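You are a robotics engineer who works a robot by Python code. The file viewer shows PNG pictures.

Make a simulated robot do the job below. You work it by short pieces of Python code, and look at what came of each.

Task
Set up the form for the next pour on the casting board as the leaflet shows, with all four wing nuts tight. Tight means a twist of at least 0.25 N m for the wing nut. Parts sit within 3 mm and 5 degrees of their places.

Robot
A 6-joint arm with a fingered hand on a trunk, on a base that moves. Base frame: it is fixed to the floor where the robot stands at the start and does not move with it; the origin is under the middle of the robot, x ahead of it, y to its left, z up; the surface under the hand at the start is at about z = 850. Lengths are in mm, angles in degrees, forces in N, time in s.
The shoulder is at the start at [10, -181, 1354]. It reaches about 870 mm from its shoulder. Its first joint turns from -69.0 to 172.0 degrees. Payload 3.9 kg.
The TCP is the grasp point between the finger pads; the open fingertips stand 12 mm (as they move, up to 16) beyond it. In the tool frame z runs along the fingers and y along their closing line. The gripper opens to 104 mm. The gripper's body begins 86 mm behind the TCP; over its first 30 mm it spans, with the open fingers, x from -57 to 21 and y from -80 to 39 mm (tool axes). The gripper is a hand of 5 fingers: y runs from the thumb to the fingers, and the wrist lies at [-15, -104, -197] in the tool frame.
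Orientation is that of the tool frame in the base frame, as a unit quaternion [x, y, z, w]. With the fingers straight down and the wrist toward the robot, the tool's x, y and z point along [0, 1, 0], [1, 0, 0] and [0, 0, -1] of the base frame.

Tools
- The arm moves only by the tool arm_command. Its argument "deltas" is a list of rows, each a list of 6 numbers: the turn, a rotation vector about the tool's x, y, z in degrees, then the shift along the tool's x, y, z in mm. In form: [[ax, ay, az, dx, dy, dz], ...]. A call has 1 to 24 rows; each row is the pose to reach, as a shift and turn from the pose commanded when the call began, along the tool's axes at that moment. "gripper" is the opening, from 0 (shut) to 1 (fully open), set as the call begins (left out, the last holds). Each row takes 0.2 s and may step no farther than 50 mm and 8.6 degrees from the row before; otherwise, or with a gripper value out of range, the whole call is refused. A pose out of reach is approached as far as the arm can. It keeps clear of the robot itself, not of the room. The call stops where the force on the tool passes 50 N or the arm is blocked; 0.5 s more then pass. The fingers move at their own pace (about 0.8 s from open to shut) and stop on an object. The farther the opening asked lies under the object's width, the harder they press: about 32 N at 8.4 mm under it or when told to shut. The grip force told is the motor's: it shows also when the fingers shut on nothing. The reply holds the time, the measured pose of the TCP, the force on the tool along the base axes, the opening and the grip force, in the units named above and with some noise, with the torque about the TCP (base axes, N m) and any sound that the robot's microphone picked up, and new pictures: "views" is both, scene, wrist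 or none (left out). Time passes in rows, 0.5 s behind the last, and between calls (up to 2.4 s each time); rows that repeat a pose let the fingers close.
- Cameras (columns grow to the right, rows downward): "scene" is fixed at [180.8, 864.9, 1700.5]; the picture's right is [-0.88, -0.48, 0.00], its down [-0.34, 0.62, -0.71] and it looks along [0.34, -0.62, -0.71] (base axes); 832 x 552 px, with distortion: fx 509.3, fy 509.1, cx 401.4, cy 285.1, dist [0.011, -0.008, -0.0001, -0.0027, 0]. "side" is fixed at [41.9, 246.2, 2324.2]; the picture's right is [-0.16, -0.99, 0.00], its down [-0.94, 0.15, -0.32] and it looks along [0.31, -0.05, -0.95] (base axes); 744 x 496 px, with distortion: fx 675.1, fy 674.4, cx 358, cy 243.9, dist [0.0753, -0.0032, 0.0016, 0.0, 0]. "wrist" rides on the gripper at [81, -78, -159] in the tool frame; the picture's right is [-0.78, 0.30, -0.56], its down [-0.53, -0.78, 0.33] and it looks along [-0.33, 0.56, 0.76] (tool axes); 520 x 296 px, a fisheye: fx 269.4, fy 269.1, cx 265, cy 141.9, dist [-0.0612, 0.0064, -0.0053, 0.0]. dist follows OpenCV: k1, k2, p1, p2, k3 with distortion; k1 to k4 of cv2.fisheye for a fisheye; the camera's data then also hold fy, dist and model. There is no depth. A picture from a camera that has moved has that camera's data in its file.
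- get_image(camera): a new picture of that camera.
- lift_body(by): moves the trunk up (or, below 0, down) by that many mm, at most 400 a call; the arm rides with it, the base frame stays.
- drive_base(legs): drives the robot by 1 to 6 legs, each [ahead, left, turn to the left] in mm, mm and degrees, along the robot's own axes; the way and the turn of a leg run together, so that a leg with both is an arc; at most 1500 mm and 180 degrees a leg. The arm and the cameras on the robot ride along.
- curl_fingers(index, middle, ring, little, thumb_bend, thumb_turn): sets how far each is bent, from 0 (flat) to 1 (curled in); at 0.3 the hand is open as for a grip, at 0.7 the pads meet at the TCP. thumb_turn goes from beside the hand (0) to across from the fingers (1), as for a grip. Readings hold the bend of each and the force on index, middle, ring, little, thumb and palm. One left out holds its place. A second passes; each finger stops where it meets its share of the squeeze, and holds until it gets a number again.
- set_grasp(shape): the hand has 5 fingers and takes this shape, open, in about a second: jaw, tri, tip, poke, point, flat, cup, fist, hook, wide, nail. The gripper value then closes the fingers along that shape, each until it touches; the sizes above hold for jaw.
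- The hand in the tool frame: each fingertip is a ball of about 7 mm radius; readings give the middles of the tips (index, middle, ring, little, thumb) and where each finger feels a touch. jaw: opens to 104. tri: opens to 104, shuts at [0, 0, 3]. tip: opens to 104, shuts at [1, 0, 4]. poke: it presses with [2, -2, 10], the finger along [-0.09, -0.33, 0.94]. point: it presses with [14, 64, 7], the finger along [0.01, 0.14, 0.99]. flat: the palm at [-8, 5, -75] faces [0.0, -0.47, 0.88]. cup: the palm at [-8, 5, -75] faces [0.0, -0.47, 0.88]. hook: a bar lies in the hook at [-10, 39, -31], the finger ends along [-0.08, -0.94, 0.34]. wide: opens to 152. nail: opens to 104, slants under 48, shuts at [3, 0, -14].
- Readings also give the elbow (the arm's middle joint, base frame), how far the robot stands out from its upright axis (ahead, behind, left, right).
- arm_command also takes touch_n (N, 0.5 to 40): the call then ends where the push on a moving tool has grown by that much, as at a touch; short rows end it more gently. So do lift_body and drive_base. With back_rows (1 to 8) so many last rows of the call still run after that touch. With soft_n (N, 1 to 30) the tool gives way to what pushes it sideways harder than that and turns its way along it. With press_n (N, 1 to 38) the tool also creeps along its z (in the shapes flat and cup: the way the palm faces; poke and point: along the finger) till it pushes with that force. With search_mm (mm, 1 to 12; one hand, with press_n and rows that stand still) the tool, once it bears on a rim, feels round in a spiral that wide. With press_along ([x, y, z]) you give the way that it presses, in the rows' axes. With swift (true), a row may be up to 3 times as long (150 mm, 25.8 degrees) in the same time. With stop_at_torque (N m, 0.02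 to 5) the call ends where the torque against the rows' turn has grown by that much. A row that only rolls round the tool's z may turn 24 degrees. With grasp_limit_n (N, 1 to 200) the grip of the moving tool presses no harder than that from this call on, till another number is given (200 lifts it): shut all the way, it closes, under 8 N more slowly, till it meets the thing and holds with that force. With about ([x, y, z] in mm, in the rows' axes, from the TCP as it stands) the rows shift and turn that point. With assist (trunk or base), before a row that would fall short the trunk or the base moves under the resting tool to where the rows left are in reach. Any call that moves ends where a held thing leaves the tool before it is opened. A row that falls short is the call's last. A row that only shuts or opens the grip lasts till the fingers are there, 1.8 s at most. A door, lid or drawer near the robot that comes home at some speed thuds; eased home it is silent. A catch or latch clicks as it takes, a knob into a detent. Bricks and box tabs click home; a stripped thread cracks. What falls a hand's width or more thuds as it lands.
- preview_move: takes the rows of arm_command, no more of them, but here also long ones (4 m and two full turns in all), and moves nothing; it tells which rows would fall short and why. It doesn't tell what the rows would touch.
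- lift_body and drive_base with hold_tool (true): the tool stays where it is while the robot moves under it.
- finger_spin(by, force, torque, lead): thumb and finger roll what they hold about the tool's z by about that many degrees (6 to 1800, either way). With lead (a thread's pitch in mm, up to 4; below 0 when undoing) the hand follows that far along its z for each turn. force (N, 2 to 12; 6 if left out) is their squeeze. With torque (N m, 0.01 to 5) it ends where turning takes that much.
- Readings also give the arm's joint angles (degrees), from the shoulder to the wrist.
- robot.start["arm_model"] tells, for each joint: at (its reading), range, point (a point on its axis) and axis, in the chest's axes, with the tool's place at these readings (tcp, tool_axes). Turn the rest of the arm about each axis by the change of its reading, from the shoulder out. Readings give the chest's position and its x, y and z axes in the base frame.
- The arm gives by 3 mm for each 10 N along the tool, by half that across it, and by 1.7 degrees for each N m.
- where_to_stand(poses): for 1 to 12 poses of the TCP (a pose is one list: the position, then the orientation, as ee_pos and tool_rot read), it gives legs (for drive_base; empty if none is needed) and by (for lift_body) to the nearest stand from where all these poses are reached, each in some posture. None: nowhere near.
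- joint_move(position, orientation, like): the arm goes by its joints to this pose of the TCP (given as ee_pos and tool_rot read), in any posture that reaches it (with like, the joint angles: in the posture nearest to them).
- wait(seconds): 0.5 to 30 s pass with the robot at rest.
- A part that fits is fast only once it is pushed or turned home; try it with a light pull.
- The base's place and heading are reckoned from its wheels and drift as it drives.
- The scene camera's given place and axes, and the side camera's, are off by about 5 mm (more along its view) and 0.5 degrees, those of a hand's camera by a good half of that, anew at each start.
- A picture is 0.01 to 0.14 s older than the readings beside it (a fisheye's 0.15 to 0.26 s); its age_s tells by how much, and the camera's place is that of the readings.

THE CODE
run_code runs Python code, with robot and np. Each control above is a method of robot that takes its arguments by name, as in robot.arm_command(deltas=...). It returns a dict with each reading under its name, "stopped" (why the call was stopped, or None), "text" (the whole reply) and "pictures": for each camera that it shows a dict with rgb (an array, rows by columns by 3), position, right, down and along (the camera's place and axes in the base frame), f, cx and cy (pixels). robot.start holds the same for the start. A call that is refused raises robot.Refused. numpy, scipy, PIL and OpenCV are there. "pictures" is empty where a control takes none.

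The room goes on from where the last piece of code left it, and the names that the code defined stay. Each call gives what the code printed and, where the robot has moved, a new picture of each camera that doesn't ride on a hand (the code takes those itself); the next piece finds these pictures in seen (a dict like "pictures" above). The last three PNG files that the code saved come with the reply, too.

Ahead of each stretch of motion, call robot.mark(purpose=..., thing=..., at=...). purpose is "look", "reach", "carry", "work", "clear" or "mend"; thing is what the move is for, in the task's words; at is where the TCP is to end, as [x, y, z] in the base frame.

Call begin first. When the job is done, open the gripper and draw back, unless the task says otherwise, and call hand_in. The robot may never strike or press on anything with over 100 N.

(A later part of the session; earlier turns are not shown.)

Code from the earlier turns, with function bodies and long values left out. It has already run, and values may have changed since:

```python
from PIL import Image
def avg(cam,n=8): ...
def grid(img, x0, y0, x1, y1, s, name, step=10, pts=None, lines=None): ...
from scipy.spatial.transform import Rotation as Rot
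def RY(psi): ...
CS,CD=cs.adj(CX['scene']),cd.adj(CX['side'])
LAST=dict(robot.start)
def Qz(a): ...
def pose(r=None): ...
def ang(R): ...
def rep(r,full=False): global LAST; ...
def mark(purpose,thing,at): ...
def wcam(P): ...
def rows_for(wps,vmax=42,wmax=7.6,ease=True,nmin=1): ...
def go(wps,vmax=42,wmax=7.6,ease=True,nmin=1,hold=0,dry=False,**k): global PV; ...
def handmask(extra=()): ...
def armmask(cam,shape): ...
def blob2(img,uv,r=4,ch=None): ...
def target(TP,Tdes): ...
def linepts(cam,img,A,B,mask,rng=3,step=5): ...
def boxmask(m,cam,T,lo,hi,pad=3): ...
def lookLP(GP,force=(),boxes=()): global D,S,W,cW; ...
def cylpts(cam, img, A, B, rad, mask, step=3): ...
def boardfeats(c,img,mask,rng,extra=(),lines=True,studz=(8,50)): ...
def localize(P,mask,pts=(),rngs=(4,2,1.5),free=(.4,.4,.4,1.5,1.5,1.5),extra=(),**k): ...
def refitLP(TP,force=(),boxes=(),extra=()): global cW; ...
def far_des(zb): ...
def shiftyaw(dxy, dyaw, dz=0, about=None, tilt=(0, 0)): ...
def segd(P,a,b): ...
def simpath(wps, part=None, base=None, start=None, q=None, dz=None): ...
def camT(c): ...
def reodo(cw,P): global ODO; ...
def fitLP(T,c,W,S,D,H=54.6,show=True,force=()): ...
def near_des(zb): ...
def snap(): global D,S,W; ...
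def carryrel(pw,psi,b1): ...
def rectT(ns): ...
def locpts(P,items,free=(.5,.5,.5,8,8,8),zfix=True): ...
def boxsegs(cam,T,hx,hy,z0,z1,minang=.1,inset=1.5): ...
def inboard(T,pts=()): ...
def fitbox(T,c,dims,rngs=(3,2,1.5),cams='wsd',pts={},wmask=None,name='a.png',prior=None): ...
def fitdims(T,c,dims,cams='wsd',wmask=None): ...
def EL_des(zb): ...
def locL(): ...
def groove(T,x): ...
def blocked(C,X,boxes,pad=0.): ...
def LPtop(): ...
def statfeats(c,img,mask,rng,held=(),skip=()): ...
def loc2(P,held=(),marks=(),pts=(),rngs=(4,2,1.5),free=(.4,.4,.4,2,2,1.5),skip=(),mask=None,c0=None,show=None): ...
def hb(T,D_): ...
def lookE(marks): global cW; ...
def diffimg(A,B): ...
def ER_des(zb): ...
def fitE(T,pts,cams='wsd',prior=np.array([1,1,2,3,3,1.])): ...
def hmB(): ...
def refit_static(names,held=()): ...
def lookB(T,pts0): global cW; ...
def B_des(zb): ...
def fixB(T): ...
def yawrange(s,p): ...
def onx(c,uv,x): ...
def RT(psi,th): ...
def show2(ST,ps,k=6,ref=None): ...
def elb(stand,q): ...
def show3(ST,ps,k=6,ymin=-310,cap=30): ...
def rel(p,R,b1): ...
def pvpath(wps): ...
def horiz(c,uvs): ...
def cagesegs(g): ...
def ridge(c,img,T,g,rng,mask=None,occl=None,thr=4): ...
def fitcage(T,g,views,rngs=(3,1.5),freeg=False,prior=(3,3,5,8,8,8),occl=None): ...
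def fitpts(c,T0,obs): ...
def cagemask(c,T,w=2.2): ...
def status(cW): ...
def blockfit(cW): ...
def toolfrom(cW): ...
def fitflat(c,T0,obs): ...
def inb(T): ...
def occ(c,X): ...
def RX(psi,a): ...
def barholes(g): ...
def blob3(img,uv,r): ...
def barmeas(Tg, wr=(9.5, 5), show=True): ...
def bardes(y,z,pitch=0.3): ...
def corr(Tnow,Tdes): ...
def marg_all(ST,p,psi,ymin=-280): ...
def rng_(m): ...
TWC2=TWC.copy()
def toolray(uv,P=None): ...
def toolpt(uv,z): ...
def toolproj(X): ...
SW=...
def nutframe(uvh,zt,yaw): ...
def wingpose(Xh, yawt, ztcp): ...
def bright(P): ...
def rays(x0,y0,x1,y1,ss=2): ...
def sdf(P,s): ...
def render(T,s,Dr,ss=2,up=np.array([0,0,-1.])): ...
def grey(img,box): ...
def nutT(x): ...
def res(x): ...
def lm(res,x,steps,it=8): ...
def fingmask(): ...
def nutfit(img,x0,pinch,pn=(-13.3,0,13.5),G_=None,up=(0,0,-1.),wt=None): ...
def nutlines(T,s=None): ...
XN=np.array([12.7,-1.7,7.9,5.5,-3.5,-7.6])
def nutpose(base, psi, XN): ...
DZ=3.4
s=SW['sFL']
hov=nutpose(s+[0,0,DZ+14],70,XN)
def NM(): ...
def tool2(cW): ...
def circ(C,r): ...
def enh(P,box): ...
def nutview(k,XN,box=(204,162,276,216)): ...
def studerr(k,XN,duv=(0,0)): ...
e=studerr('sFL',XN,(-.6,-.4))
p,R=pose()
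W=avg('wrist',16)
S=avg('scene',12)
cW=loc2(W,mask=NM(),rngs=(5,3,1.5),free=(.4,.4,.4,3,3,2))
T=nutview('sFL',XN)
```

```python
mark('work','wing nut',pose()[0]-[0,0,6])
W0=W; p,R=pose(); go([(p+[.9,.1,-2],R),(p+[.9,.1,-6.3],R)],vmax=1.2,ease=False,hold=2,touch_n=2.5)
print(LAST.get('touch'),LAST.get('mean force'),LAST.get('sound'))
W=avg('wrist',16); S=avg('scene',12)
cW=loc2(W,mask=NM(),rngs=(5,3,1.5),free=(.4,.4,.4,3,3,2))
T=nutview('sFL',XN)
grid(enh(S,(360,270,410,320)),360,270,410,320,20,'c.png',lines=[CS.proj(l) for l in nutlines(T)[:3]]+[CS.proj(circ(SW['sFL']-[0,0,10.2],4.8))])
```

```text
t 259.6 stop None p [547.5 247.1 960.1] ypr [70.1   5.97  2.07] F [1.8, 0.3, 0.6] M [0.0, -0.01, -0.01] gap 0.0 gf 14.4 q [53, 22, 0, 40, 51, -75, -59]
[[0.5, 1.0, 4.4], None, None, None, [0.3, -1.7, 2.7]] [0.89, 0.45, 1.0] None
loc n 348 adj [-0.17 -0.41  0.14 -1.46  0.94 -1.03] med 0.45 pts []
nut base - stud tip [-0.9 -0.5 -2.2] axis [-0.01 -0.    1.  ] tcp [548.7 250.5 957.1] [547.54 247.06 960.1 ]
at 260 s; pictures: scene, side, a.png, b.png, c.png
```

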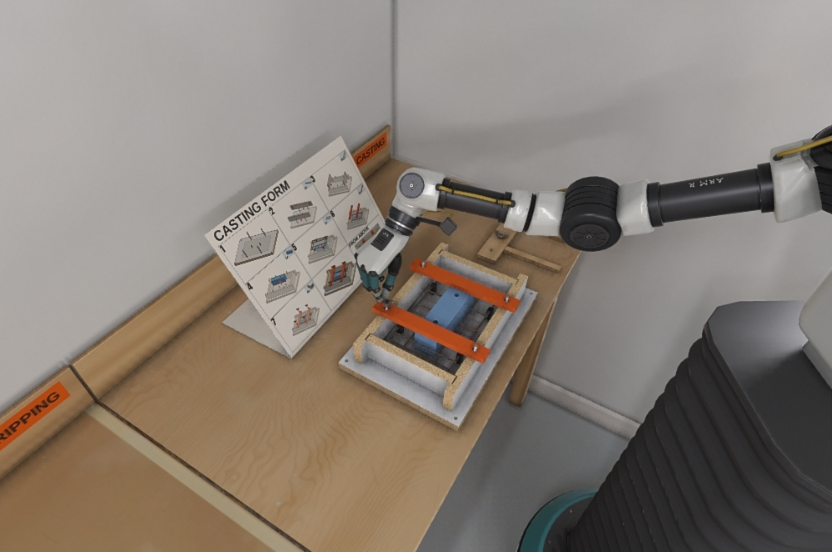

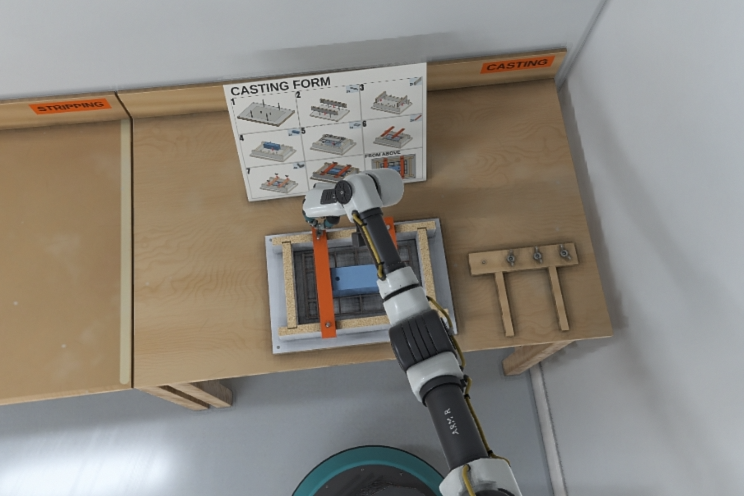

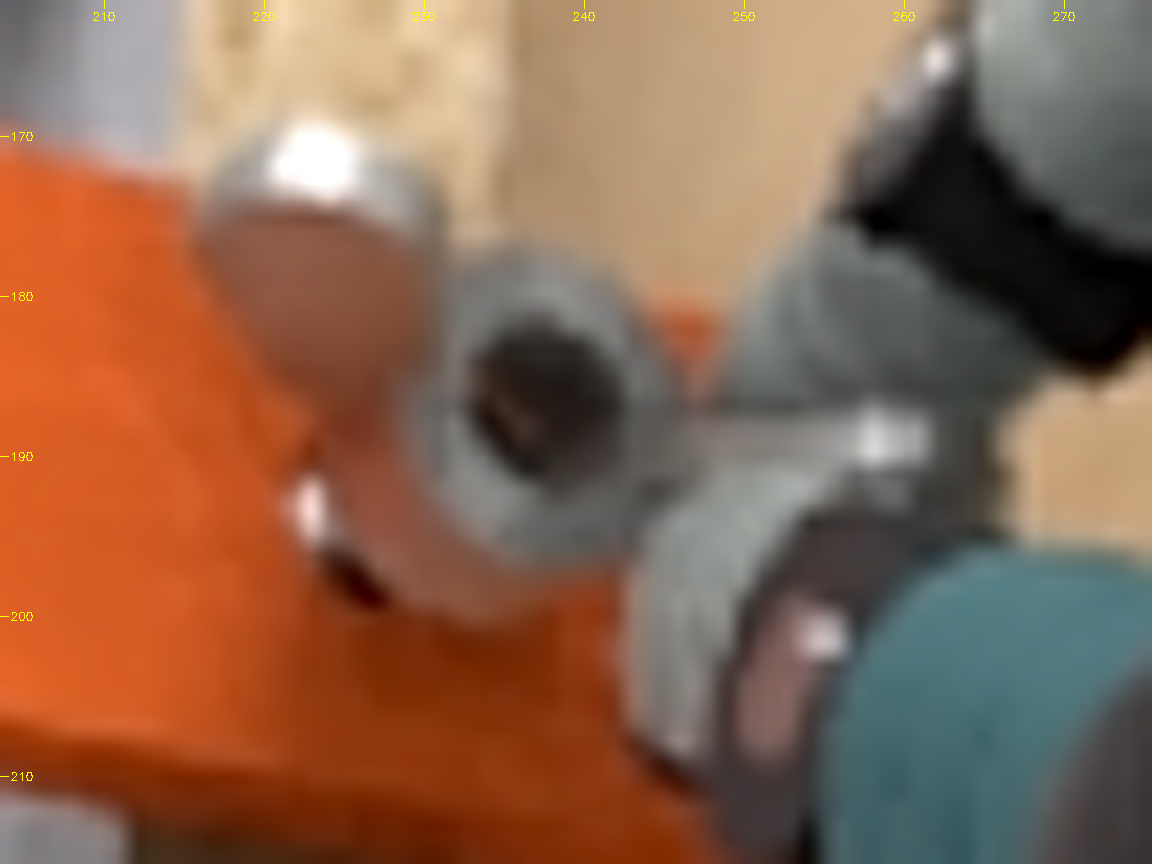

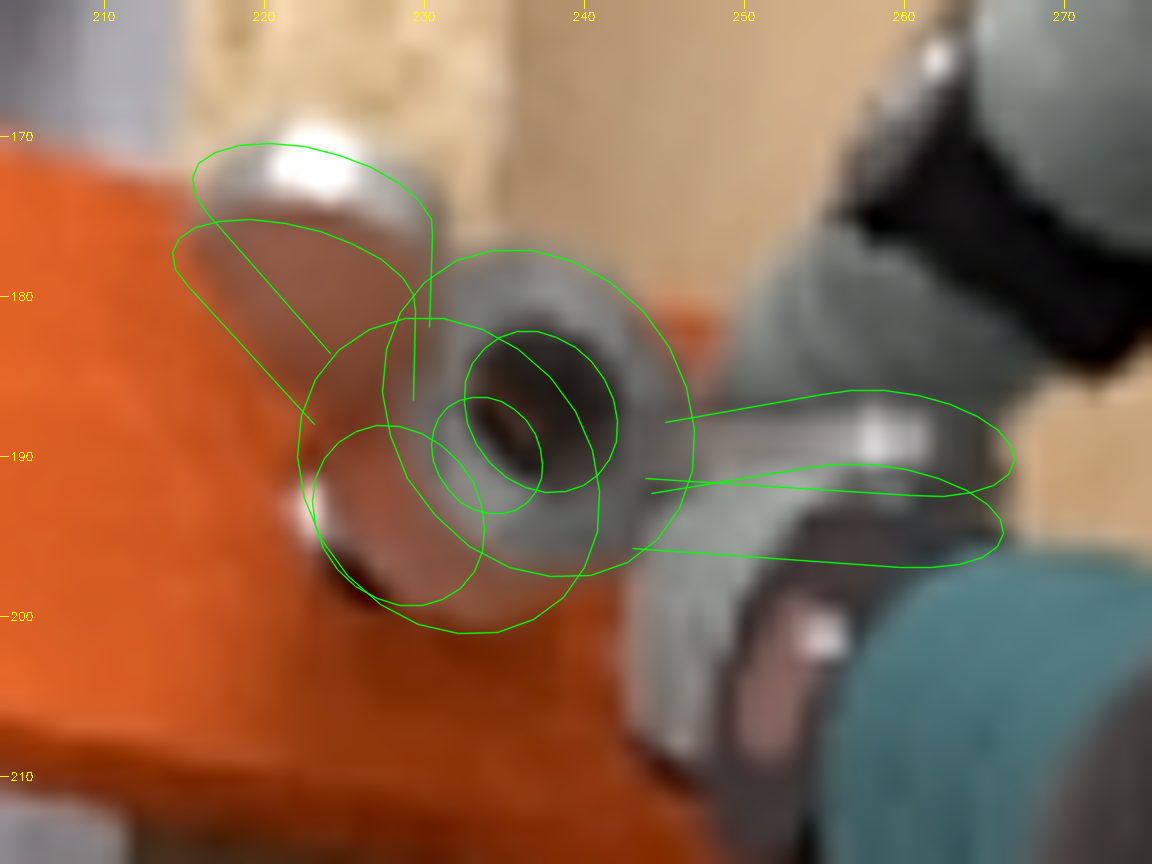

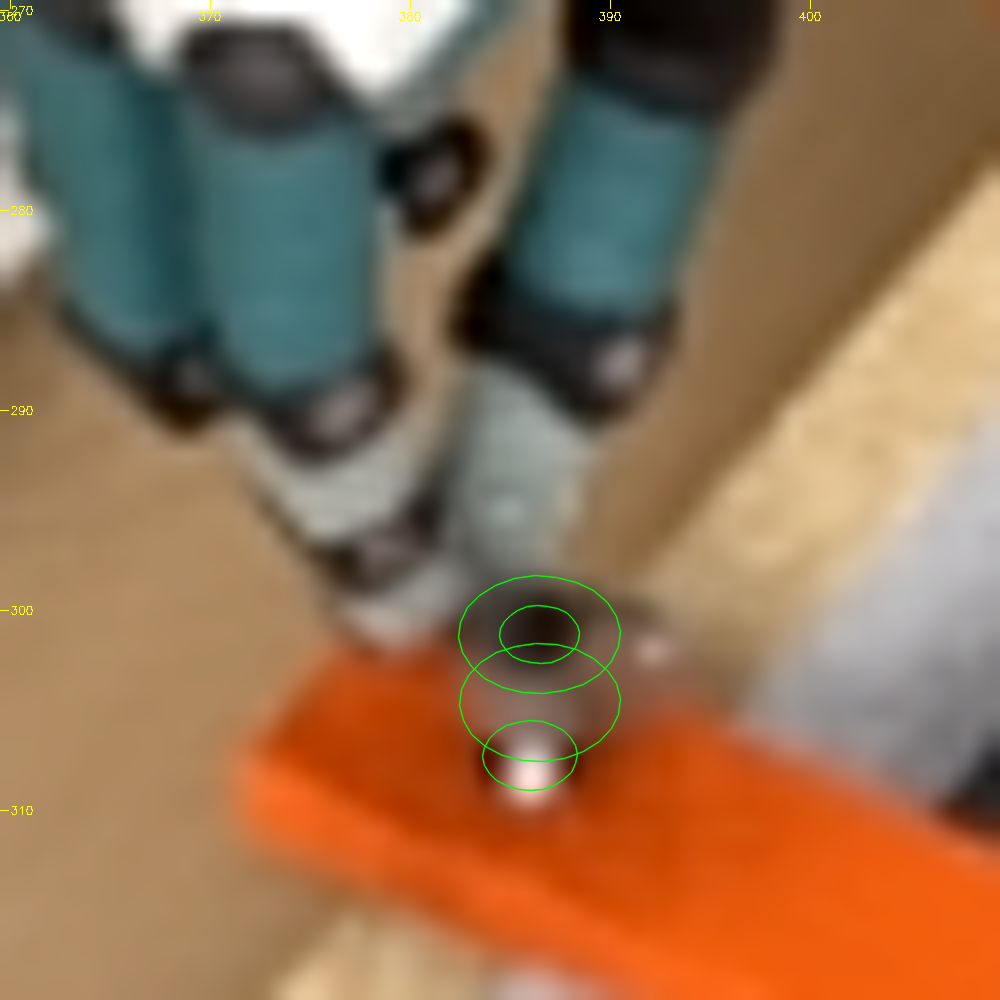

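```python
def turnrows(deg,dz,step=7.7):
    p,R=pose(); a=R.T@np.array([0,0,-1.]); n=int(np.ceil(abs(deg)/step))
    return [[float(v) for v in np.r_[a*deg*(i+1)/n,a*dz*(i+1)/n].round(3)] for i in range(n)]
rows=turnrows(115,.8); rows+=rows[-1:]*2
r=rep(robot.arm_command(deltas=rows,about=[13,-1.4,12],grasp_limit_n=9,stop_at_torque=.15)); print(r.get('touch'),r['finger forces'],r.get('mean force')); print([l for l in r['text'].split('\n') if 'sound' in l or 'hear' in l])
W=avg('wrist',16); S=avg('scene',12)
cW=loc2(W,mask=NM(),rngs=(7,3,1.5),free=(.4,.4,.4,4,4,2))
T=nutview('sFL',XN)
Image.fromarray(W['rgb']).resize((1560,888),Image.BICUBIC).save('w.png')
```

```text
t 263.8 stop None p [523.6 242.6 958.4] ypr [-44.98  -0.34  -6.46] F [-0.4, -2.1, 0.1] M [-0.02, -0.01, 0.01] gap 0.0 gf 9.0 q [39, 0, 0, 56, -40, -80, 78]
[[1.9, 1.1, 4.6], None, None, None, [1.2, -3.2, 2.5]] [7.9, 0.1, 0.0, 0.0, 7.7, 0.0] [-0.31, -0.5, -0.07]
[]
loc n 155 adj [ 0.78  1.92  0.03  8.57 -4.83 -2.99] med 0.46 pts []
nut base - stud tip [-2.1 -2.7  0.4] axis [ 0.01 -0.04  1.  ] tcp [524.6 240.9 959.1] [523.59 242.62 958.4 ]
at 264 s; pictures: scene, side, a.png, b.png, w.png
```

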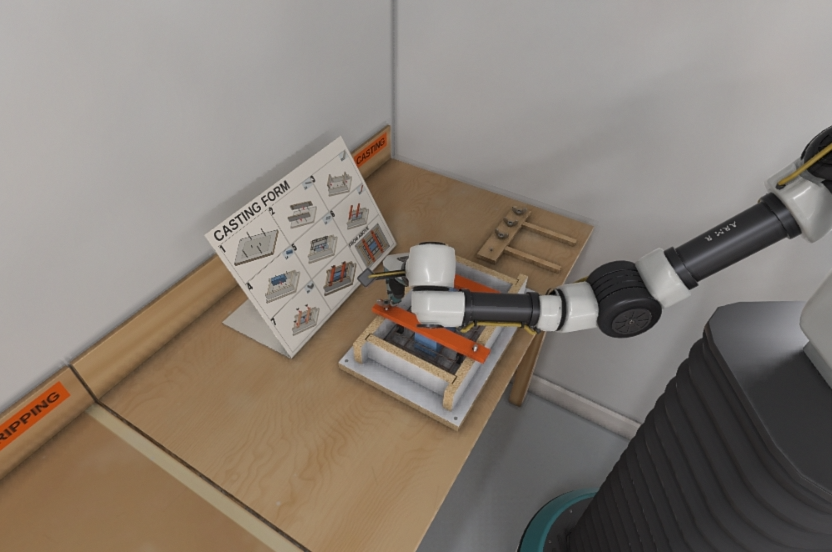

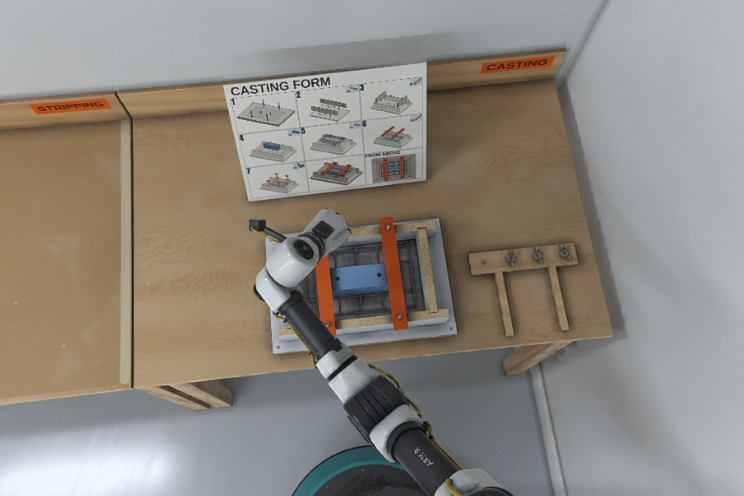

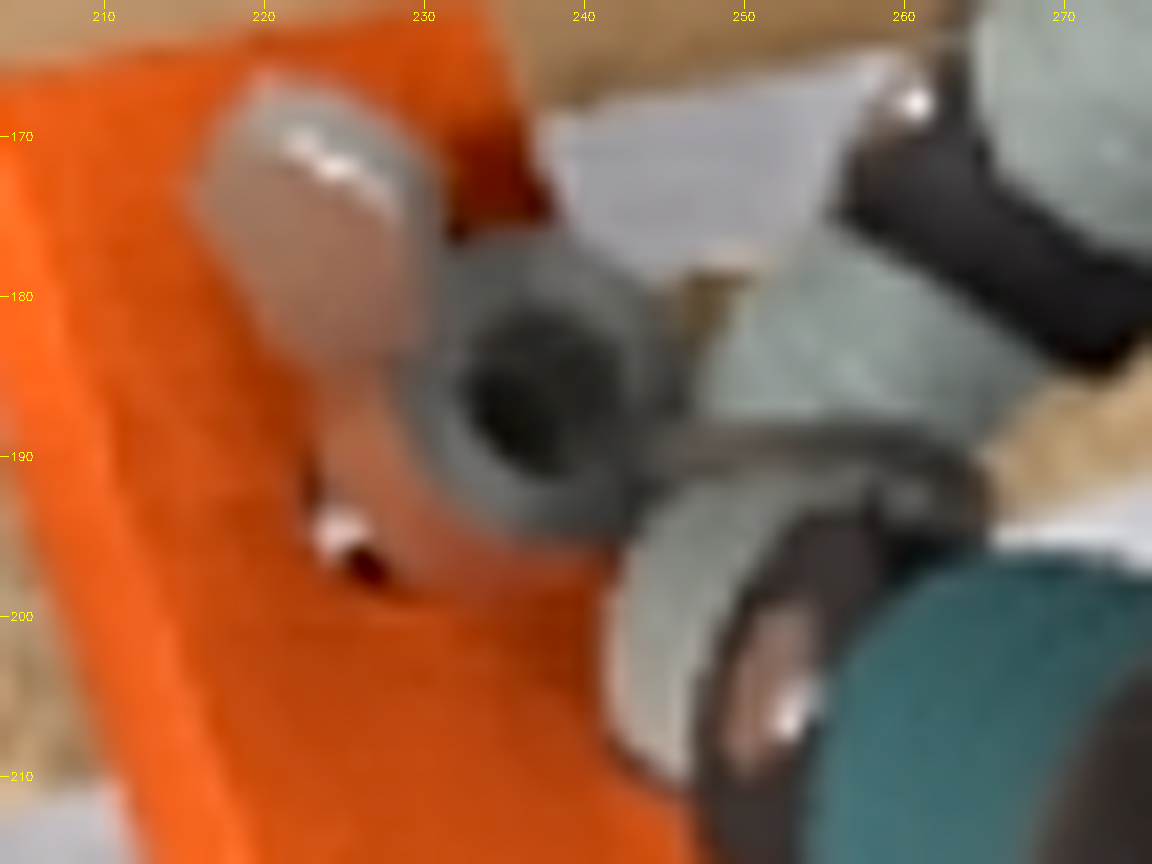

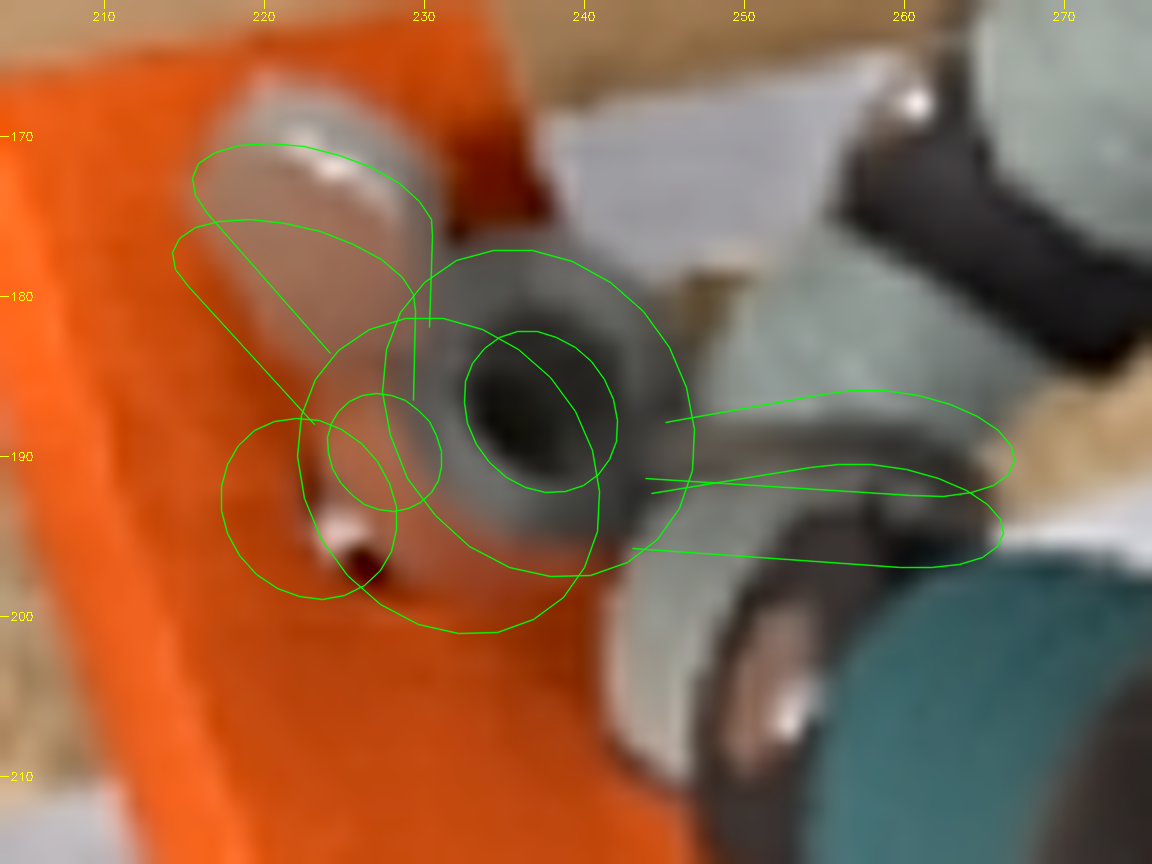

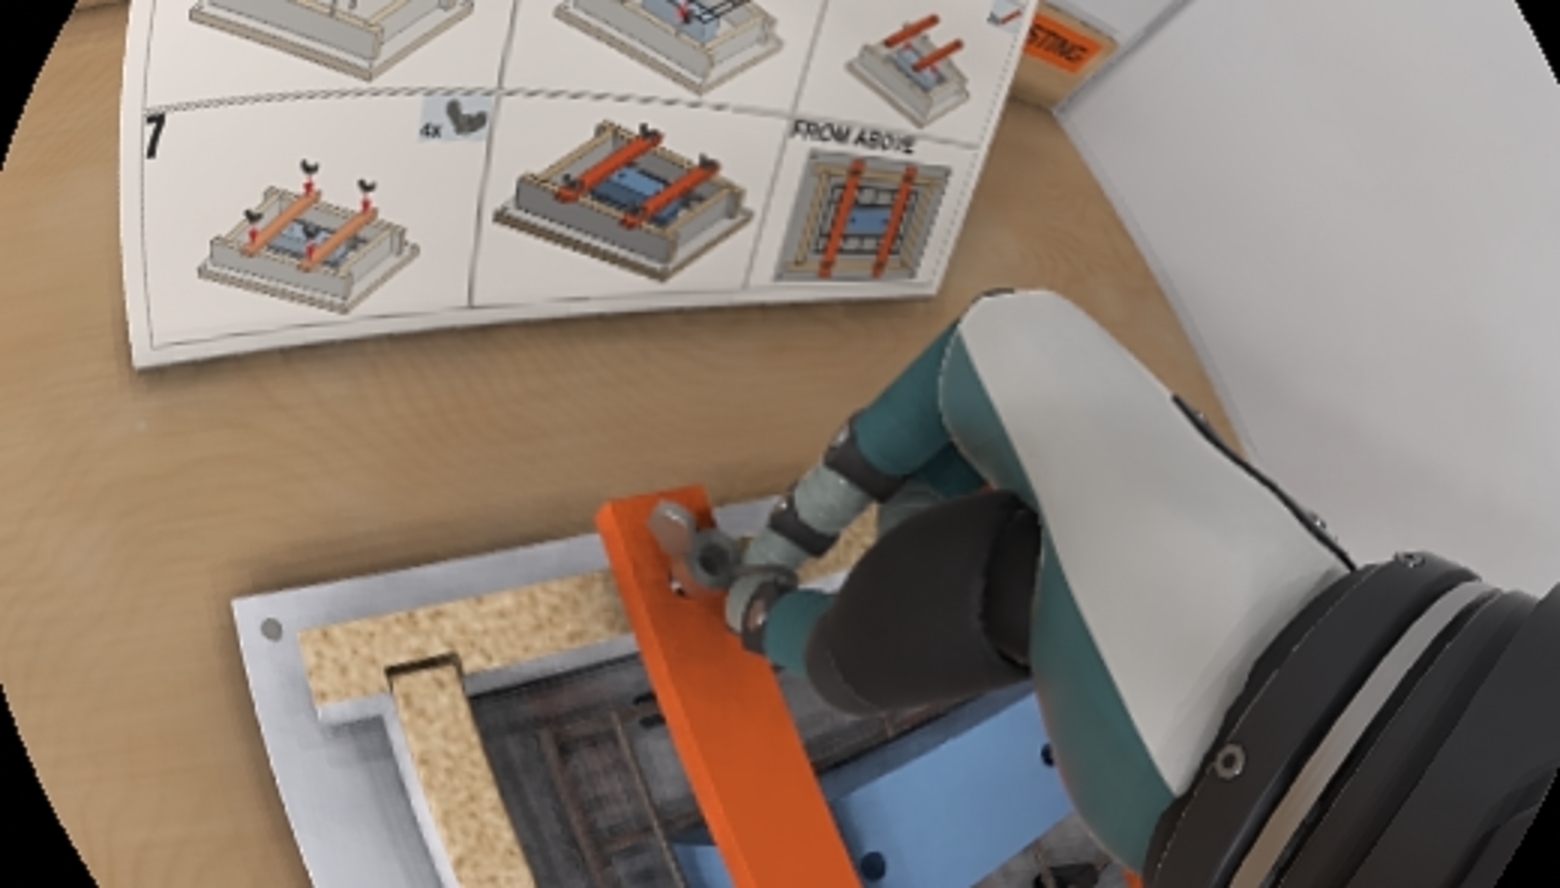

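```python
p,R=pose(); a=R.T@[0,0,1.]
rows=[[0,0,0,*map(float,(a*d).round(3))] for d in (.8,1.6,2.4,2.4,2.4)]
r=rep(robot.arm_command(deltas=rows,touch_n=3)); print(r.get('mean force'),r.get('touch'))
W1=W; W=avg('wrist',12)
cW=loc2(W,mask=NM(),rngs=(12,7,3,1.5),free=(.3,.3,.3,4,4,2),c0=wcam(W),show='c.png')
T=nutview('sFL',XN)
```

```text
t 265.0 stop None p [523.4 243.1 961.8] ypr [-44.98  -0.38  -6.35] F [-0.3, -1.6, 0.3] M [0.01, 0.01, 0.0] gap 0.0 gf 8.8 q [39, 0, 0, 56, -40, -80, 78]
[-0.34, -1.3, -0.57] [[0.7, 0.7, 4.1], None, None, None, [1.3, -3.3, 2.2]]
loc n 155 adj [ 0.79  2.13 -0.06  8.66 -4.44 -2.24] med 0.42 pts []
nut base - stud tip [-1.5 -2.7  0.5] axis [ 0.01 -0.04  1.  ] tcp [525.2 240.9 959.3] [523.39 243.12 961.8 ]
at 265 s; pictures: scene, side, c.png, a.png, b.png
```

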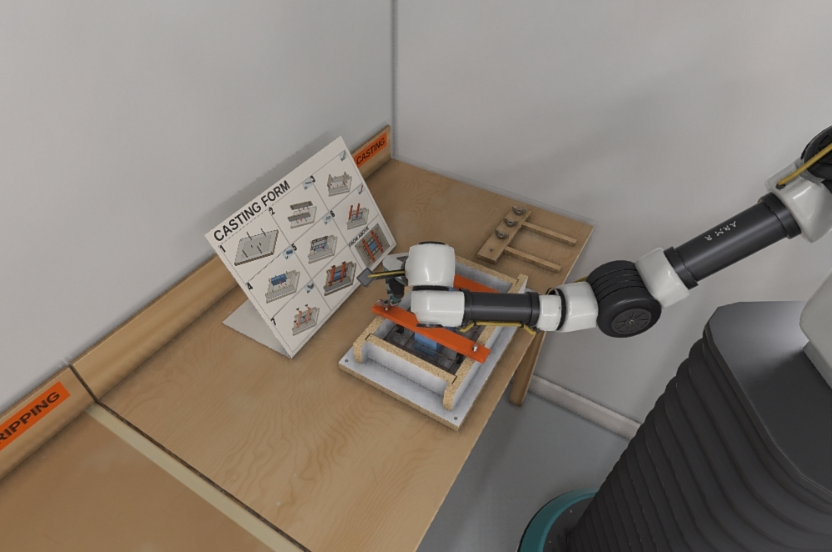

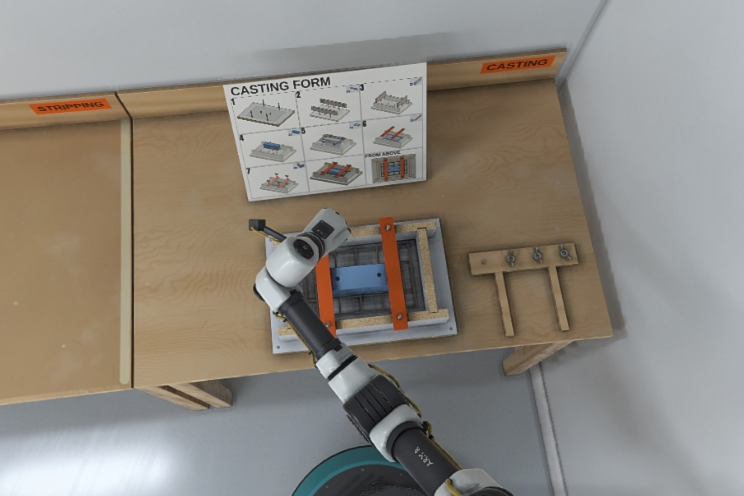

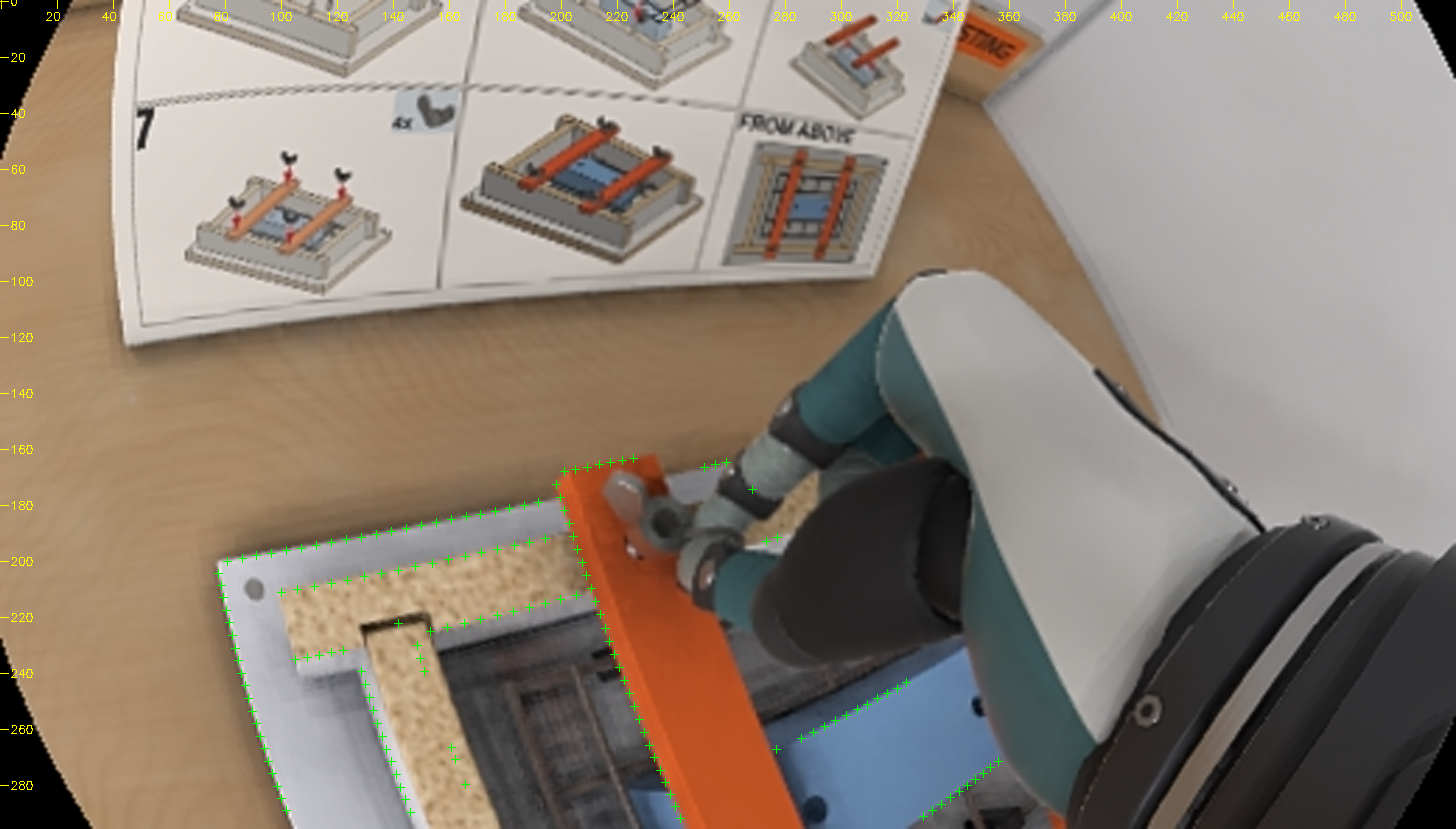

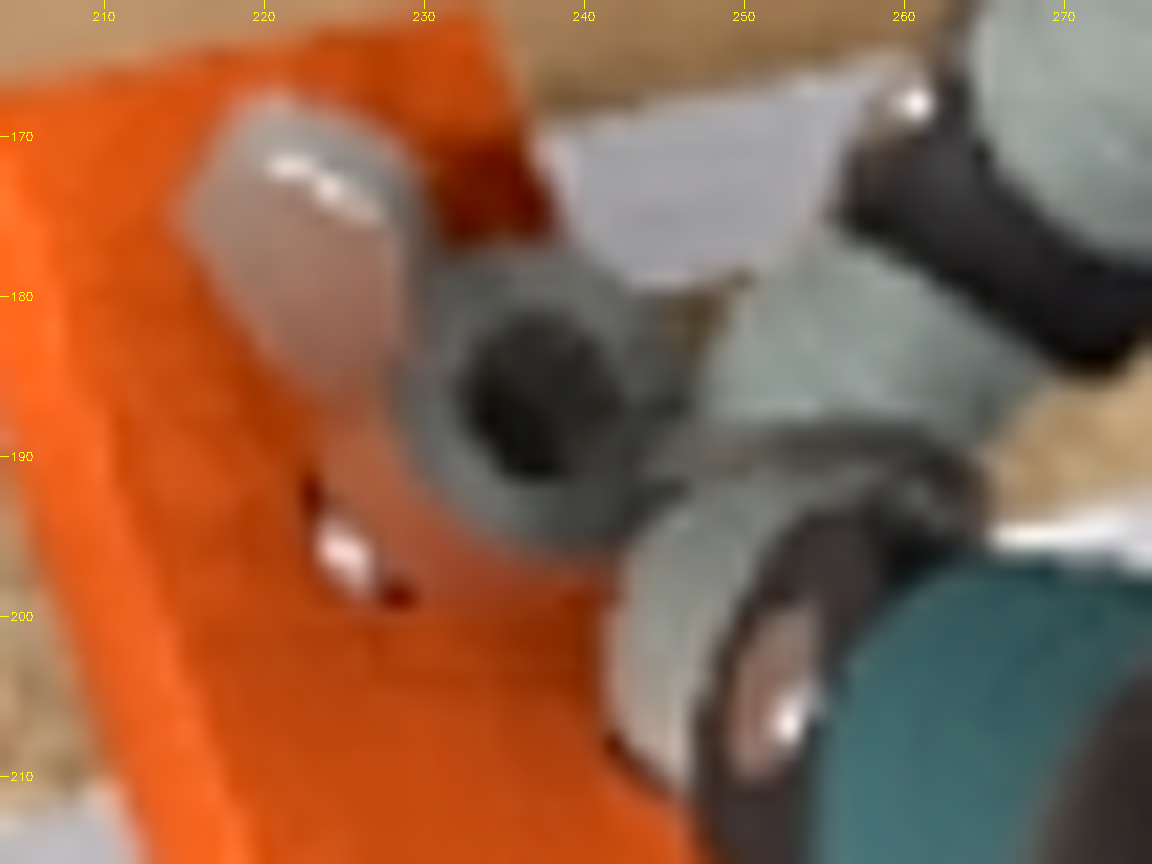

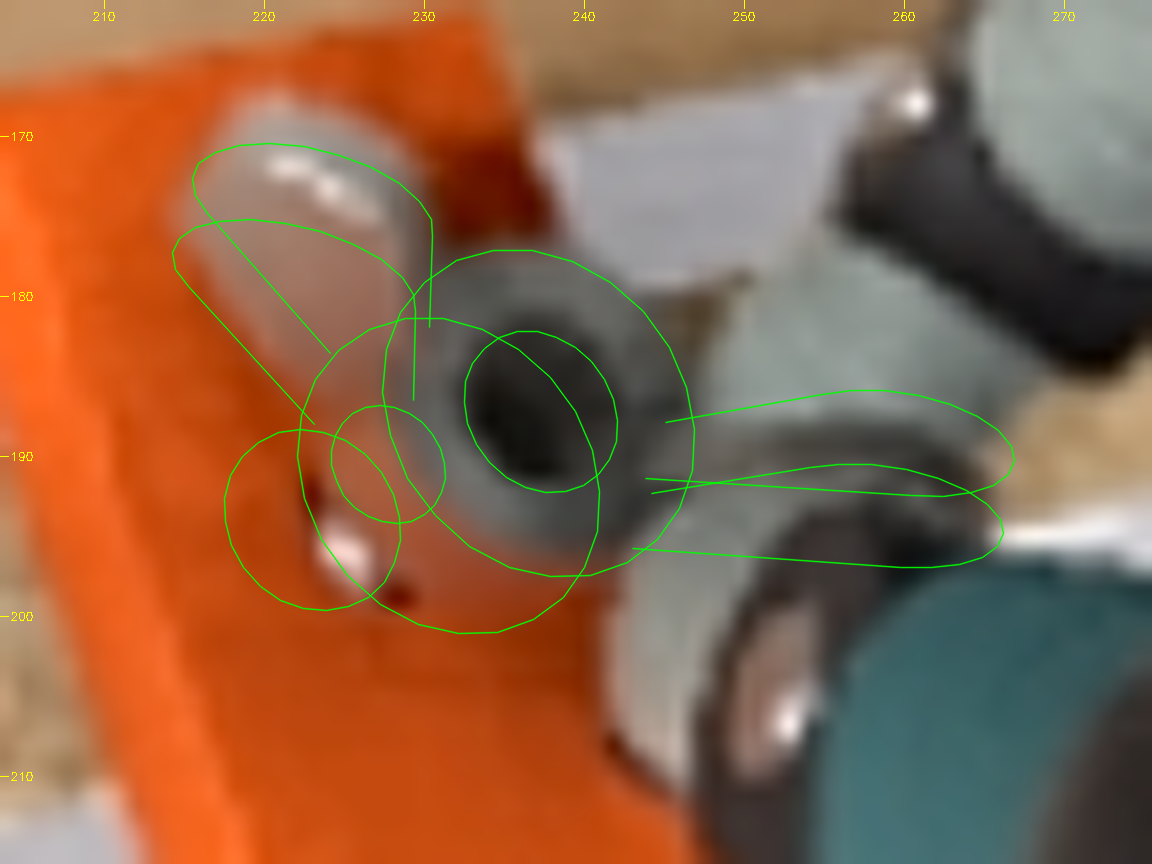

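```python
p,R=pose(); Hw=p+R@[13.3,-1.5,12]; print('axis (encoder frame)',Hw, SW['sFL'])
ps=-45; Rl=RY(ps); IDX=np.array([.8,50,4.2])
zc=p[2]-1-3.4+1.5     # ball centre height
wa=np.degrees(np.arctan2(*(R@[-1,.1,0])[[1,0]])); print('wing dir',wa)
def onring(C,a,rho,z): return np.array([C[0]+rho*np.cos(np.radians(a)),C[1]+rho*np.sin(np.radians(a)),z])
a0=wa+62; tgt=onring(Hw,a0,18.5,zc)-Rl@IDX; print(tgt,p)
rows=np.vstack([np.zeros((2,6)),rows_for([(tgt,Rl)],vmax=14,wmax=3)]); rows=np.vstack([rows,rows[-1:]])
r=rep(robot.arm_command(deltas=rows.round(3).tolist(),gripper=88/104)); print(r['fingertips'],r.get('touch'))
W=avg('wrist',12); S=avg('scene',12); D=avg('side',12)
grid(enh(W,(215,100,305,190)),215,100,305,190,12,'a.png')
grid(enh(S,(360,280,410,325)),360,280,410,325,20,'c.png')
Image.fromarray(W['rgb']).resize((1560,888),Image.BICUBIC).save('w.png')
```

```text
axis (encoder frame) [533.02 253.51 950.73] [536.05 255.15 942.23]
wing dir -129.12468850810976
[504.29 271.25 963.1 ] [523.39 243.12 961.8 ]
t 267.7 stop None p [504.4 271.1 961.2] ypr [-44.94   0.06   0.15] F [-1.0, 0.0, 0.1] M [-0.03, -0.01, -0.01] gap 88.7 gf 0.1 q [42, -2, 0, 52, -38, -86, 76]
[[0.4, 50.1, 4.2], [-7.9, -4.1, -47.8], [-25.3, -7.1, -55.0], [-37.6, -7.8, -61.9], [0.2, -53.1, 3.1]] None
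at 268 s; pictures: scene, side, a.png, c.png, w.png
```

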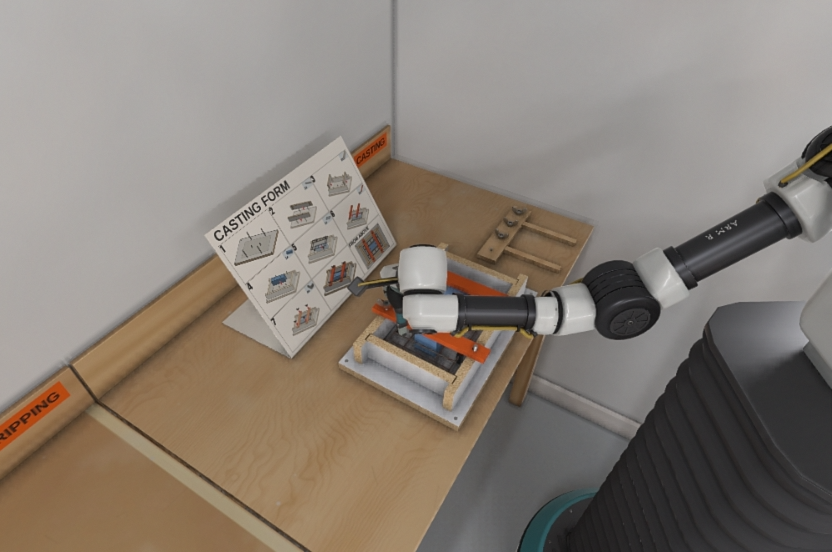

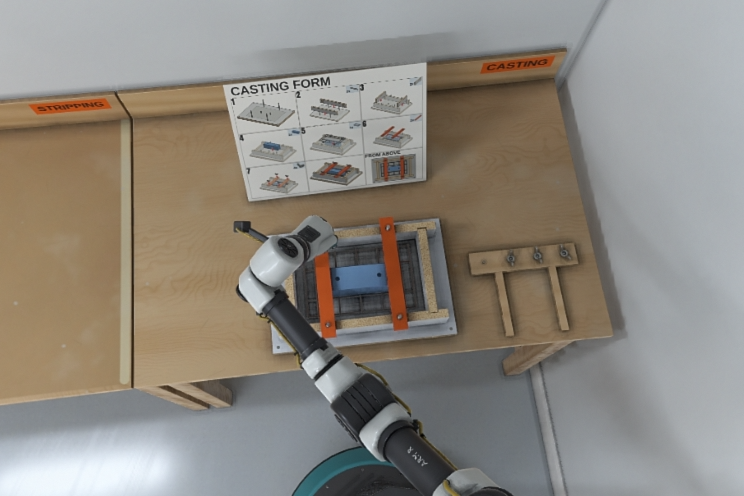

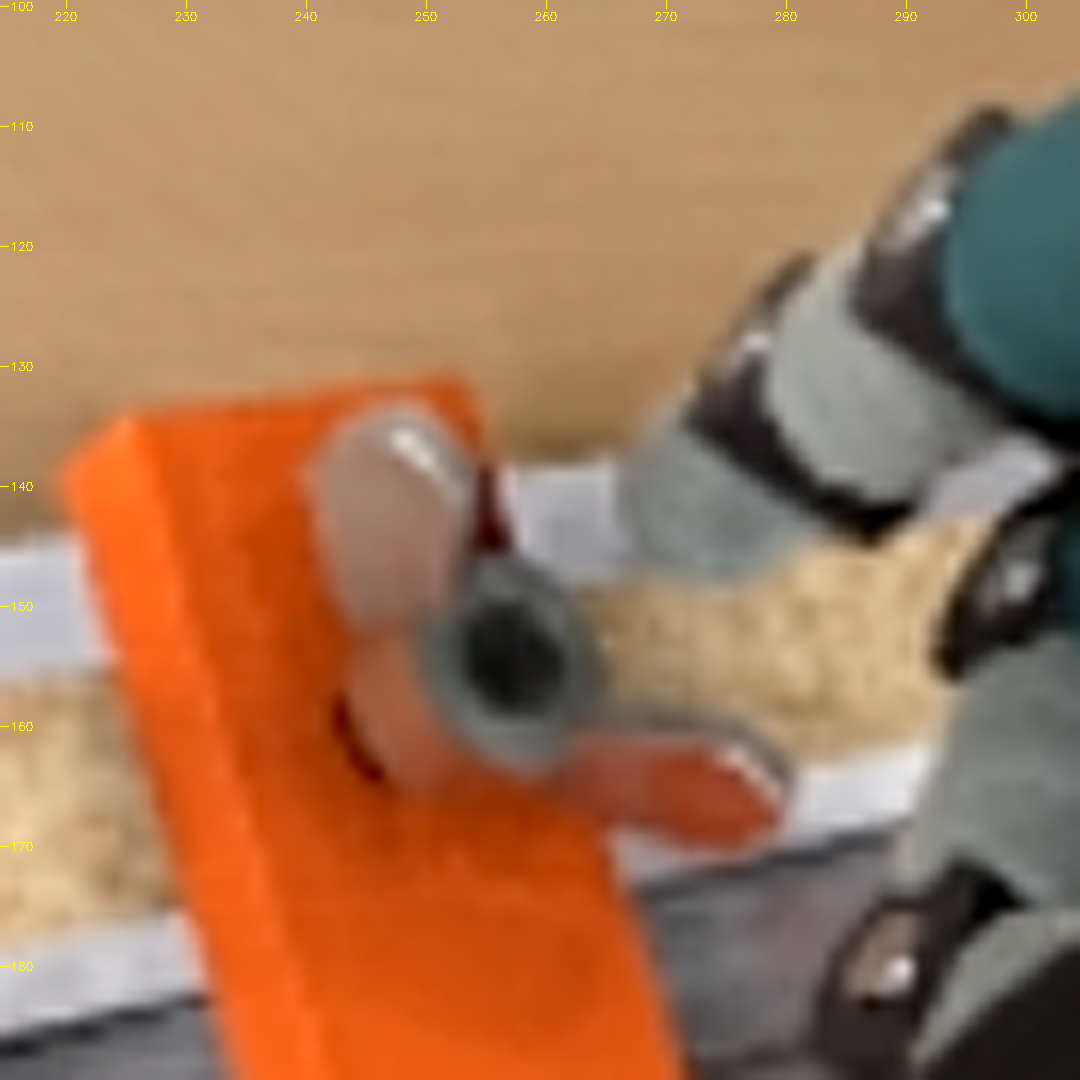

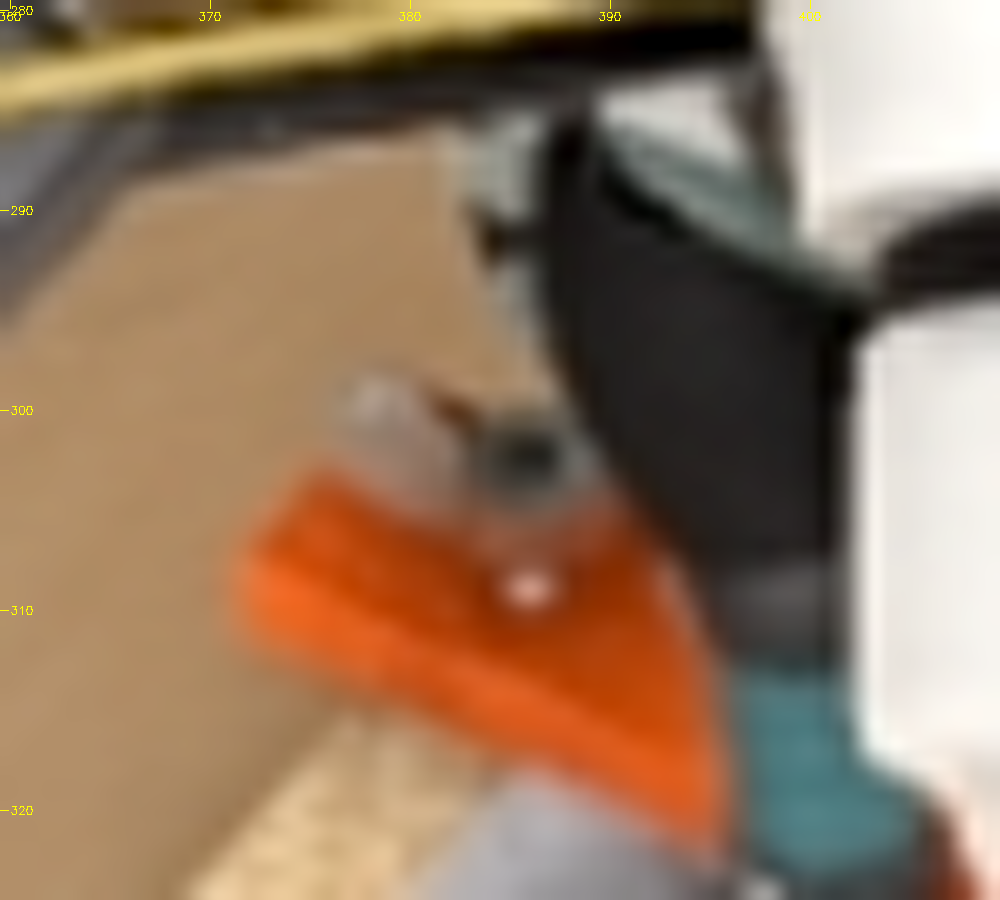

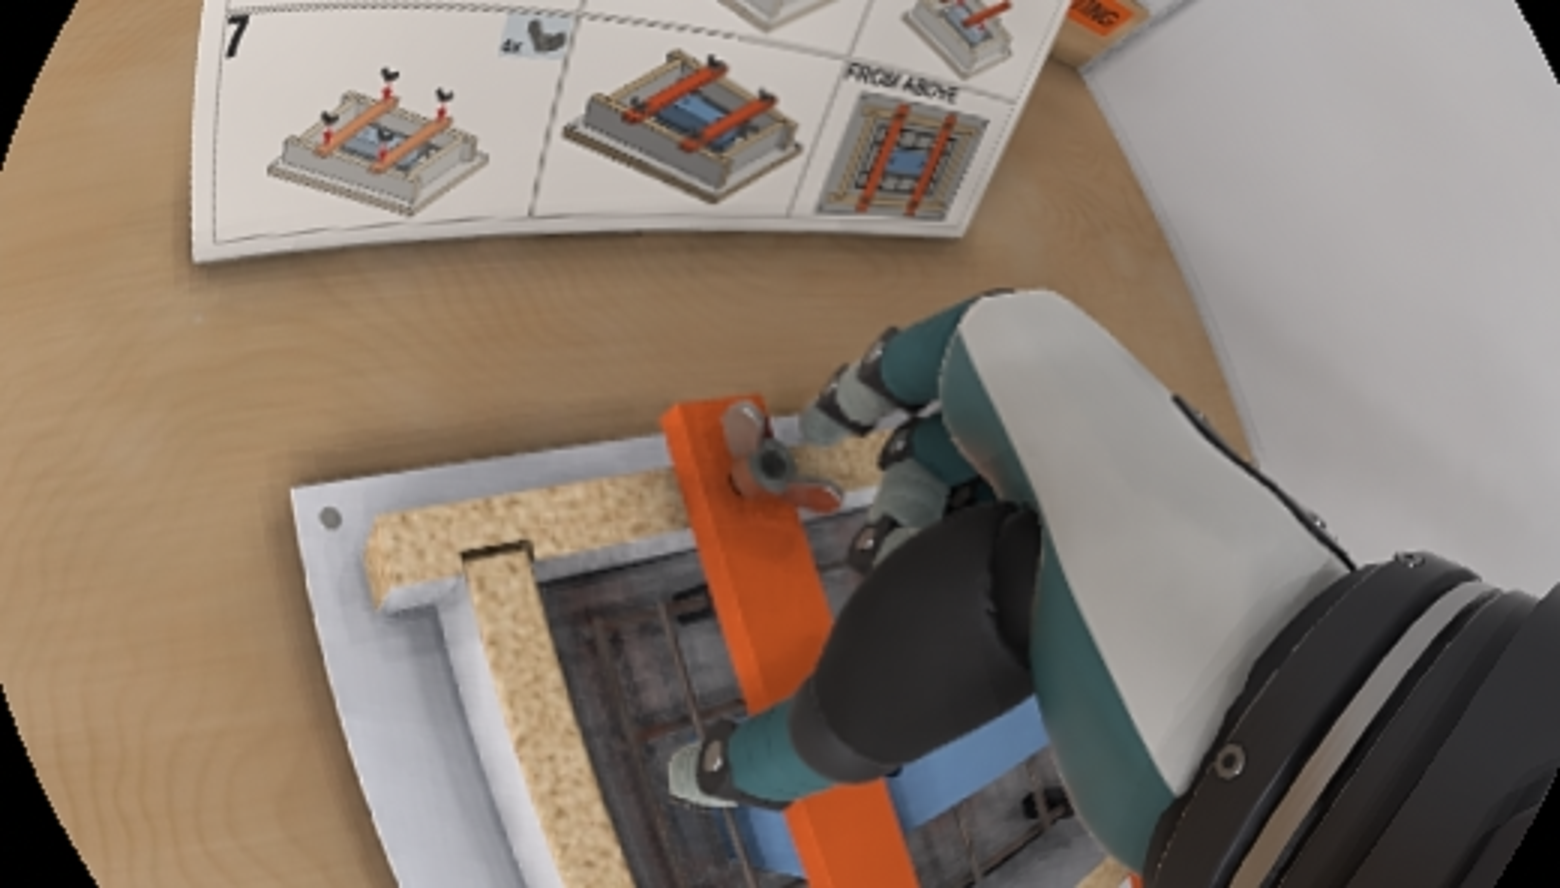

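```python
import inspect
snap()
grid(W['rgb'],0,0,520,296,2.5,'a.png',step=20)
grid(S['rgb'],340,260,440,340,10,'b.png')
grid(enh(W,(215,115,305,195)),215,115,305,195,12,'c.png')
print(pose())
import re
print(robot.start['text'][:1500])
```

```text
(array([504.4 , 271.13, 961.2 ]), array([[ 0.71,  0.71, -0.  ],
       [ 0.71, -0.71,  0.  ],
       [-0.  , -0.  , -1.  ]]))
t: 0.0
ee_pos: [600.8, -319.8, 1195.6]
tool_rot: [0.707, 0.707, 0.0, -0.002]
wrist_force: [0.6, 0.5, -0.2]
moment: [0.03, 0.01, 0.03]
finger_gap: 103.5
grasp_force: 0.0
shape: jaw
bend: [0.3, 0.3, 0.3, 0.3, 0.3, 0.97]
finger forces: [0.1, 0.0, 0.1, 0.0, 0.0, 0.0]
fingertips: [[5.6, 57.3, 2.6], [-10.8, 59.1, 4.2], [-27.5, 59.2, 0.6], [-42.1, 56.7, -19.2], [-0.1, -59.0, 1.7]]
joint angles: [51.7, 13.9, 0.0, 89.1, 13.8, -103.8, -0.3]
elbow: [281.2, -259.6, 1180.1]
trunk travel left (down, up): [-457.0, 0.0]
robot x, y, heading: [0.9, 0.2, 0.1]
stands out: [677.0, 284.0, 284.0, 382.0]
chest position: [-27.4, -2.9, 1353.5]
chest axes: [[1.0, 0.0, -0.0017], [0.0, 1.0, 0.0026], [0.0017, -0.0026, 1.0]]
at 268 s; pictures: a.png, b.png, c.png
```

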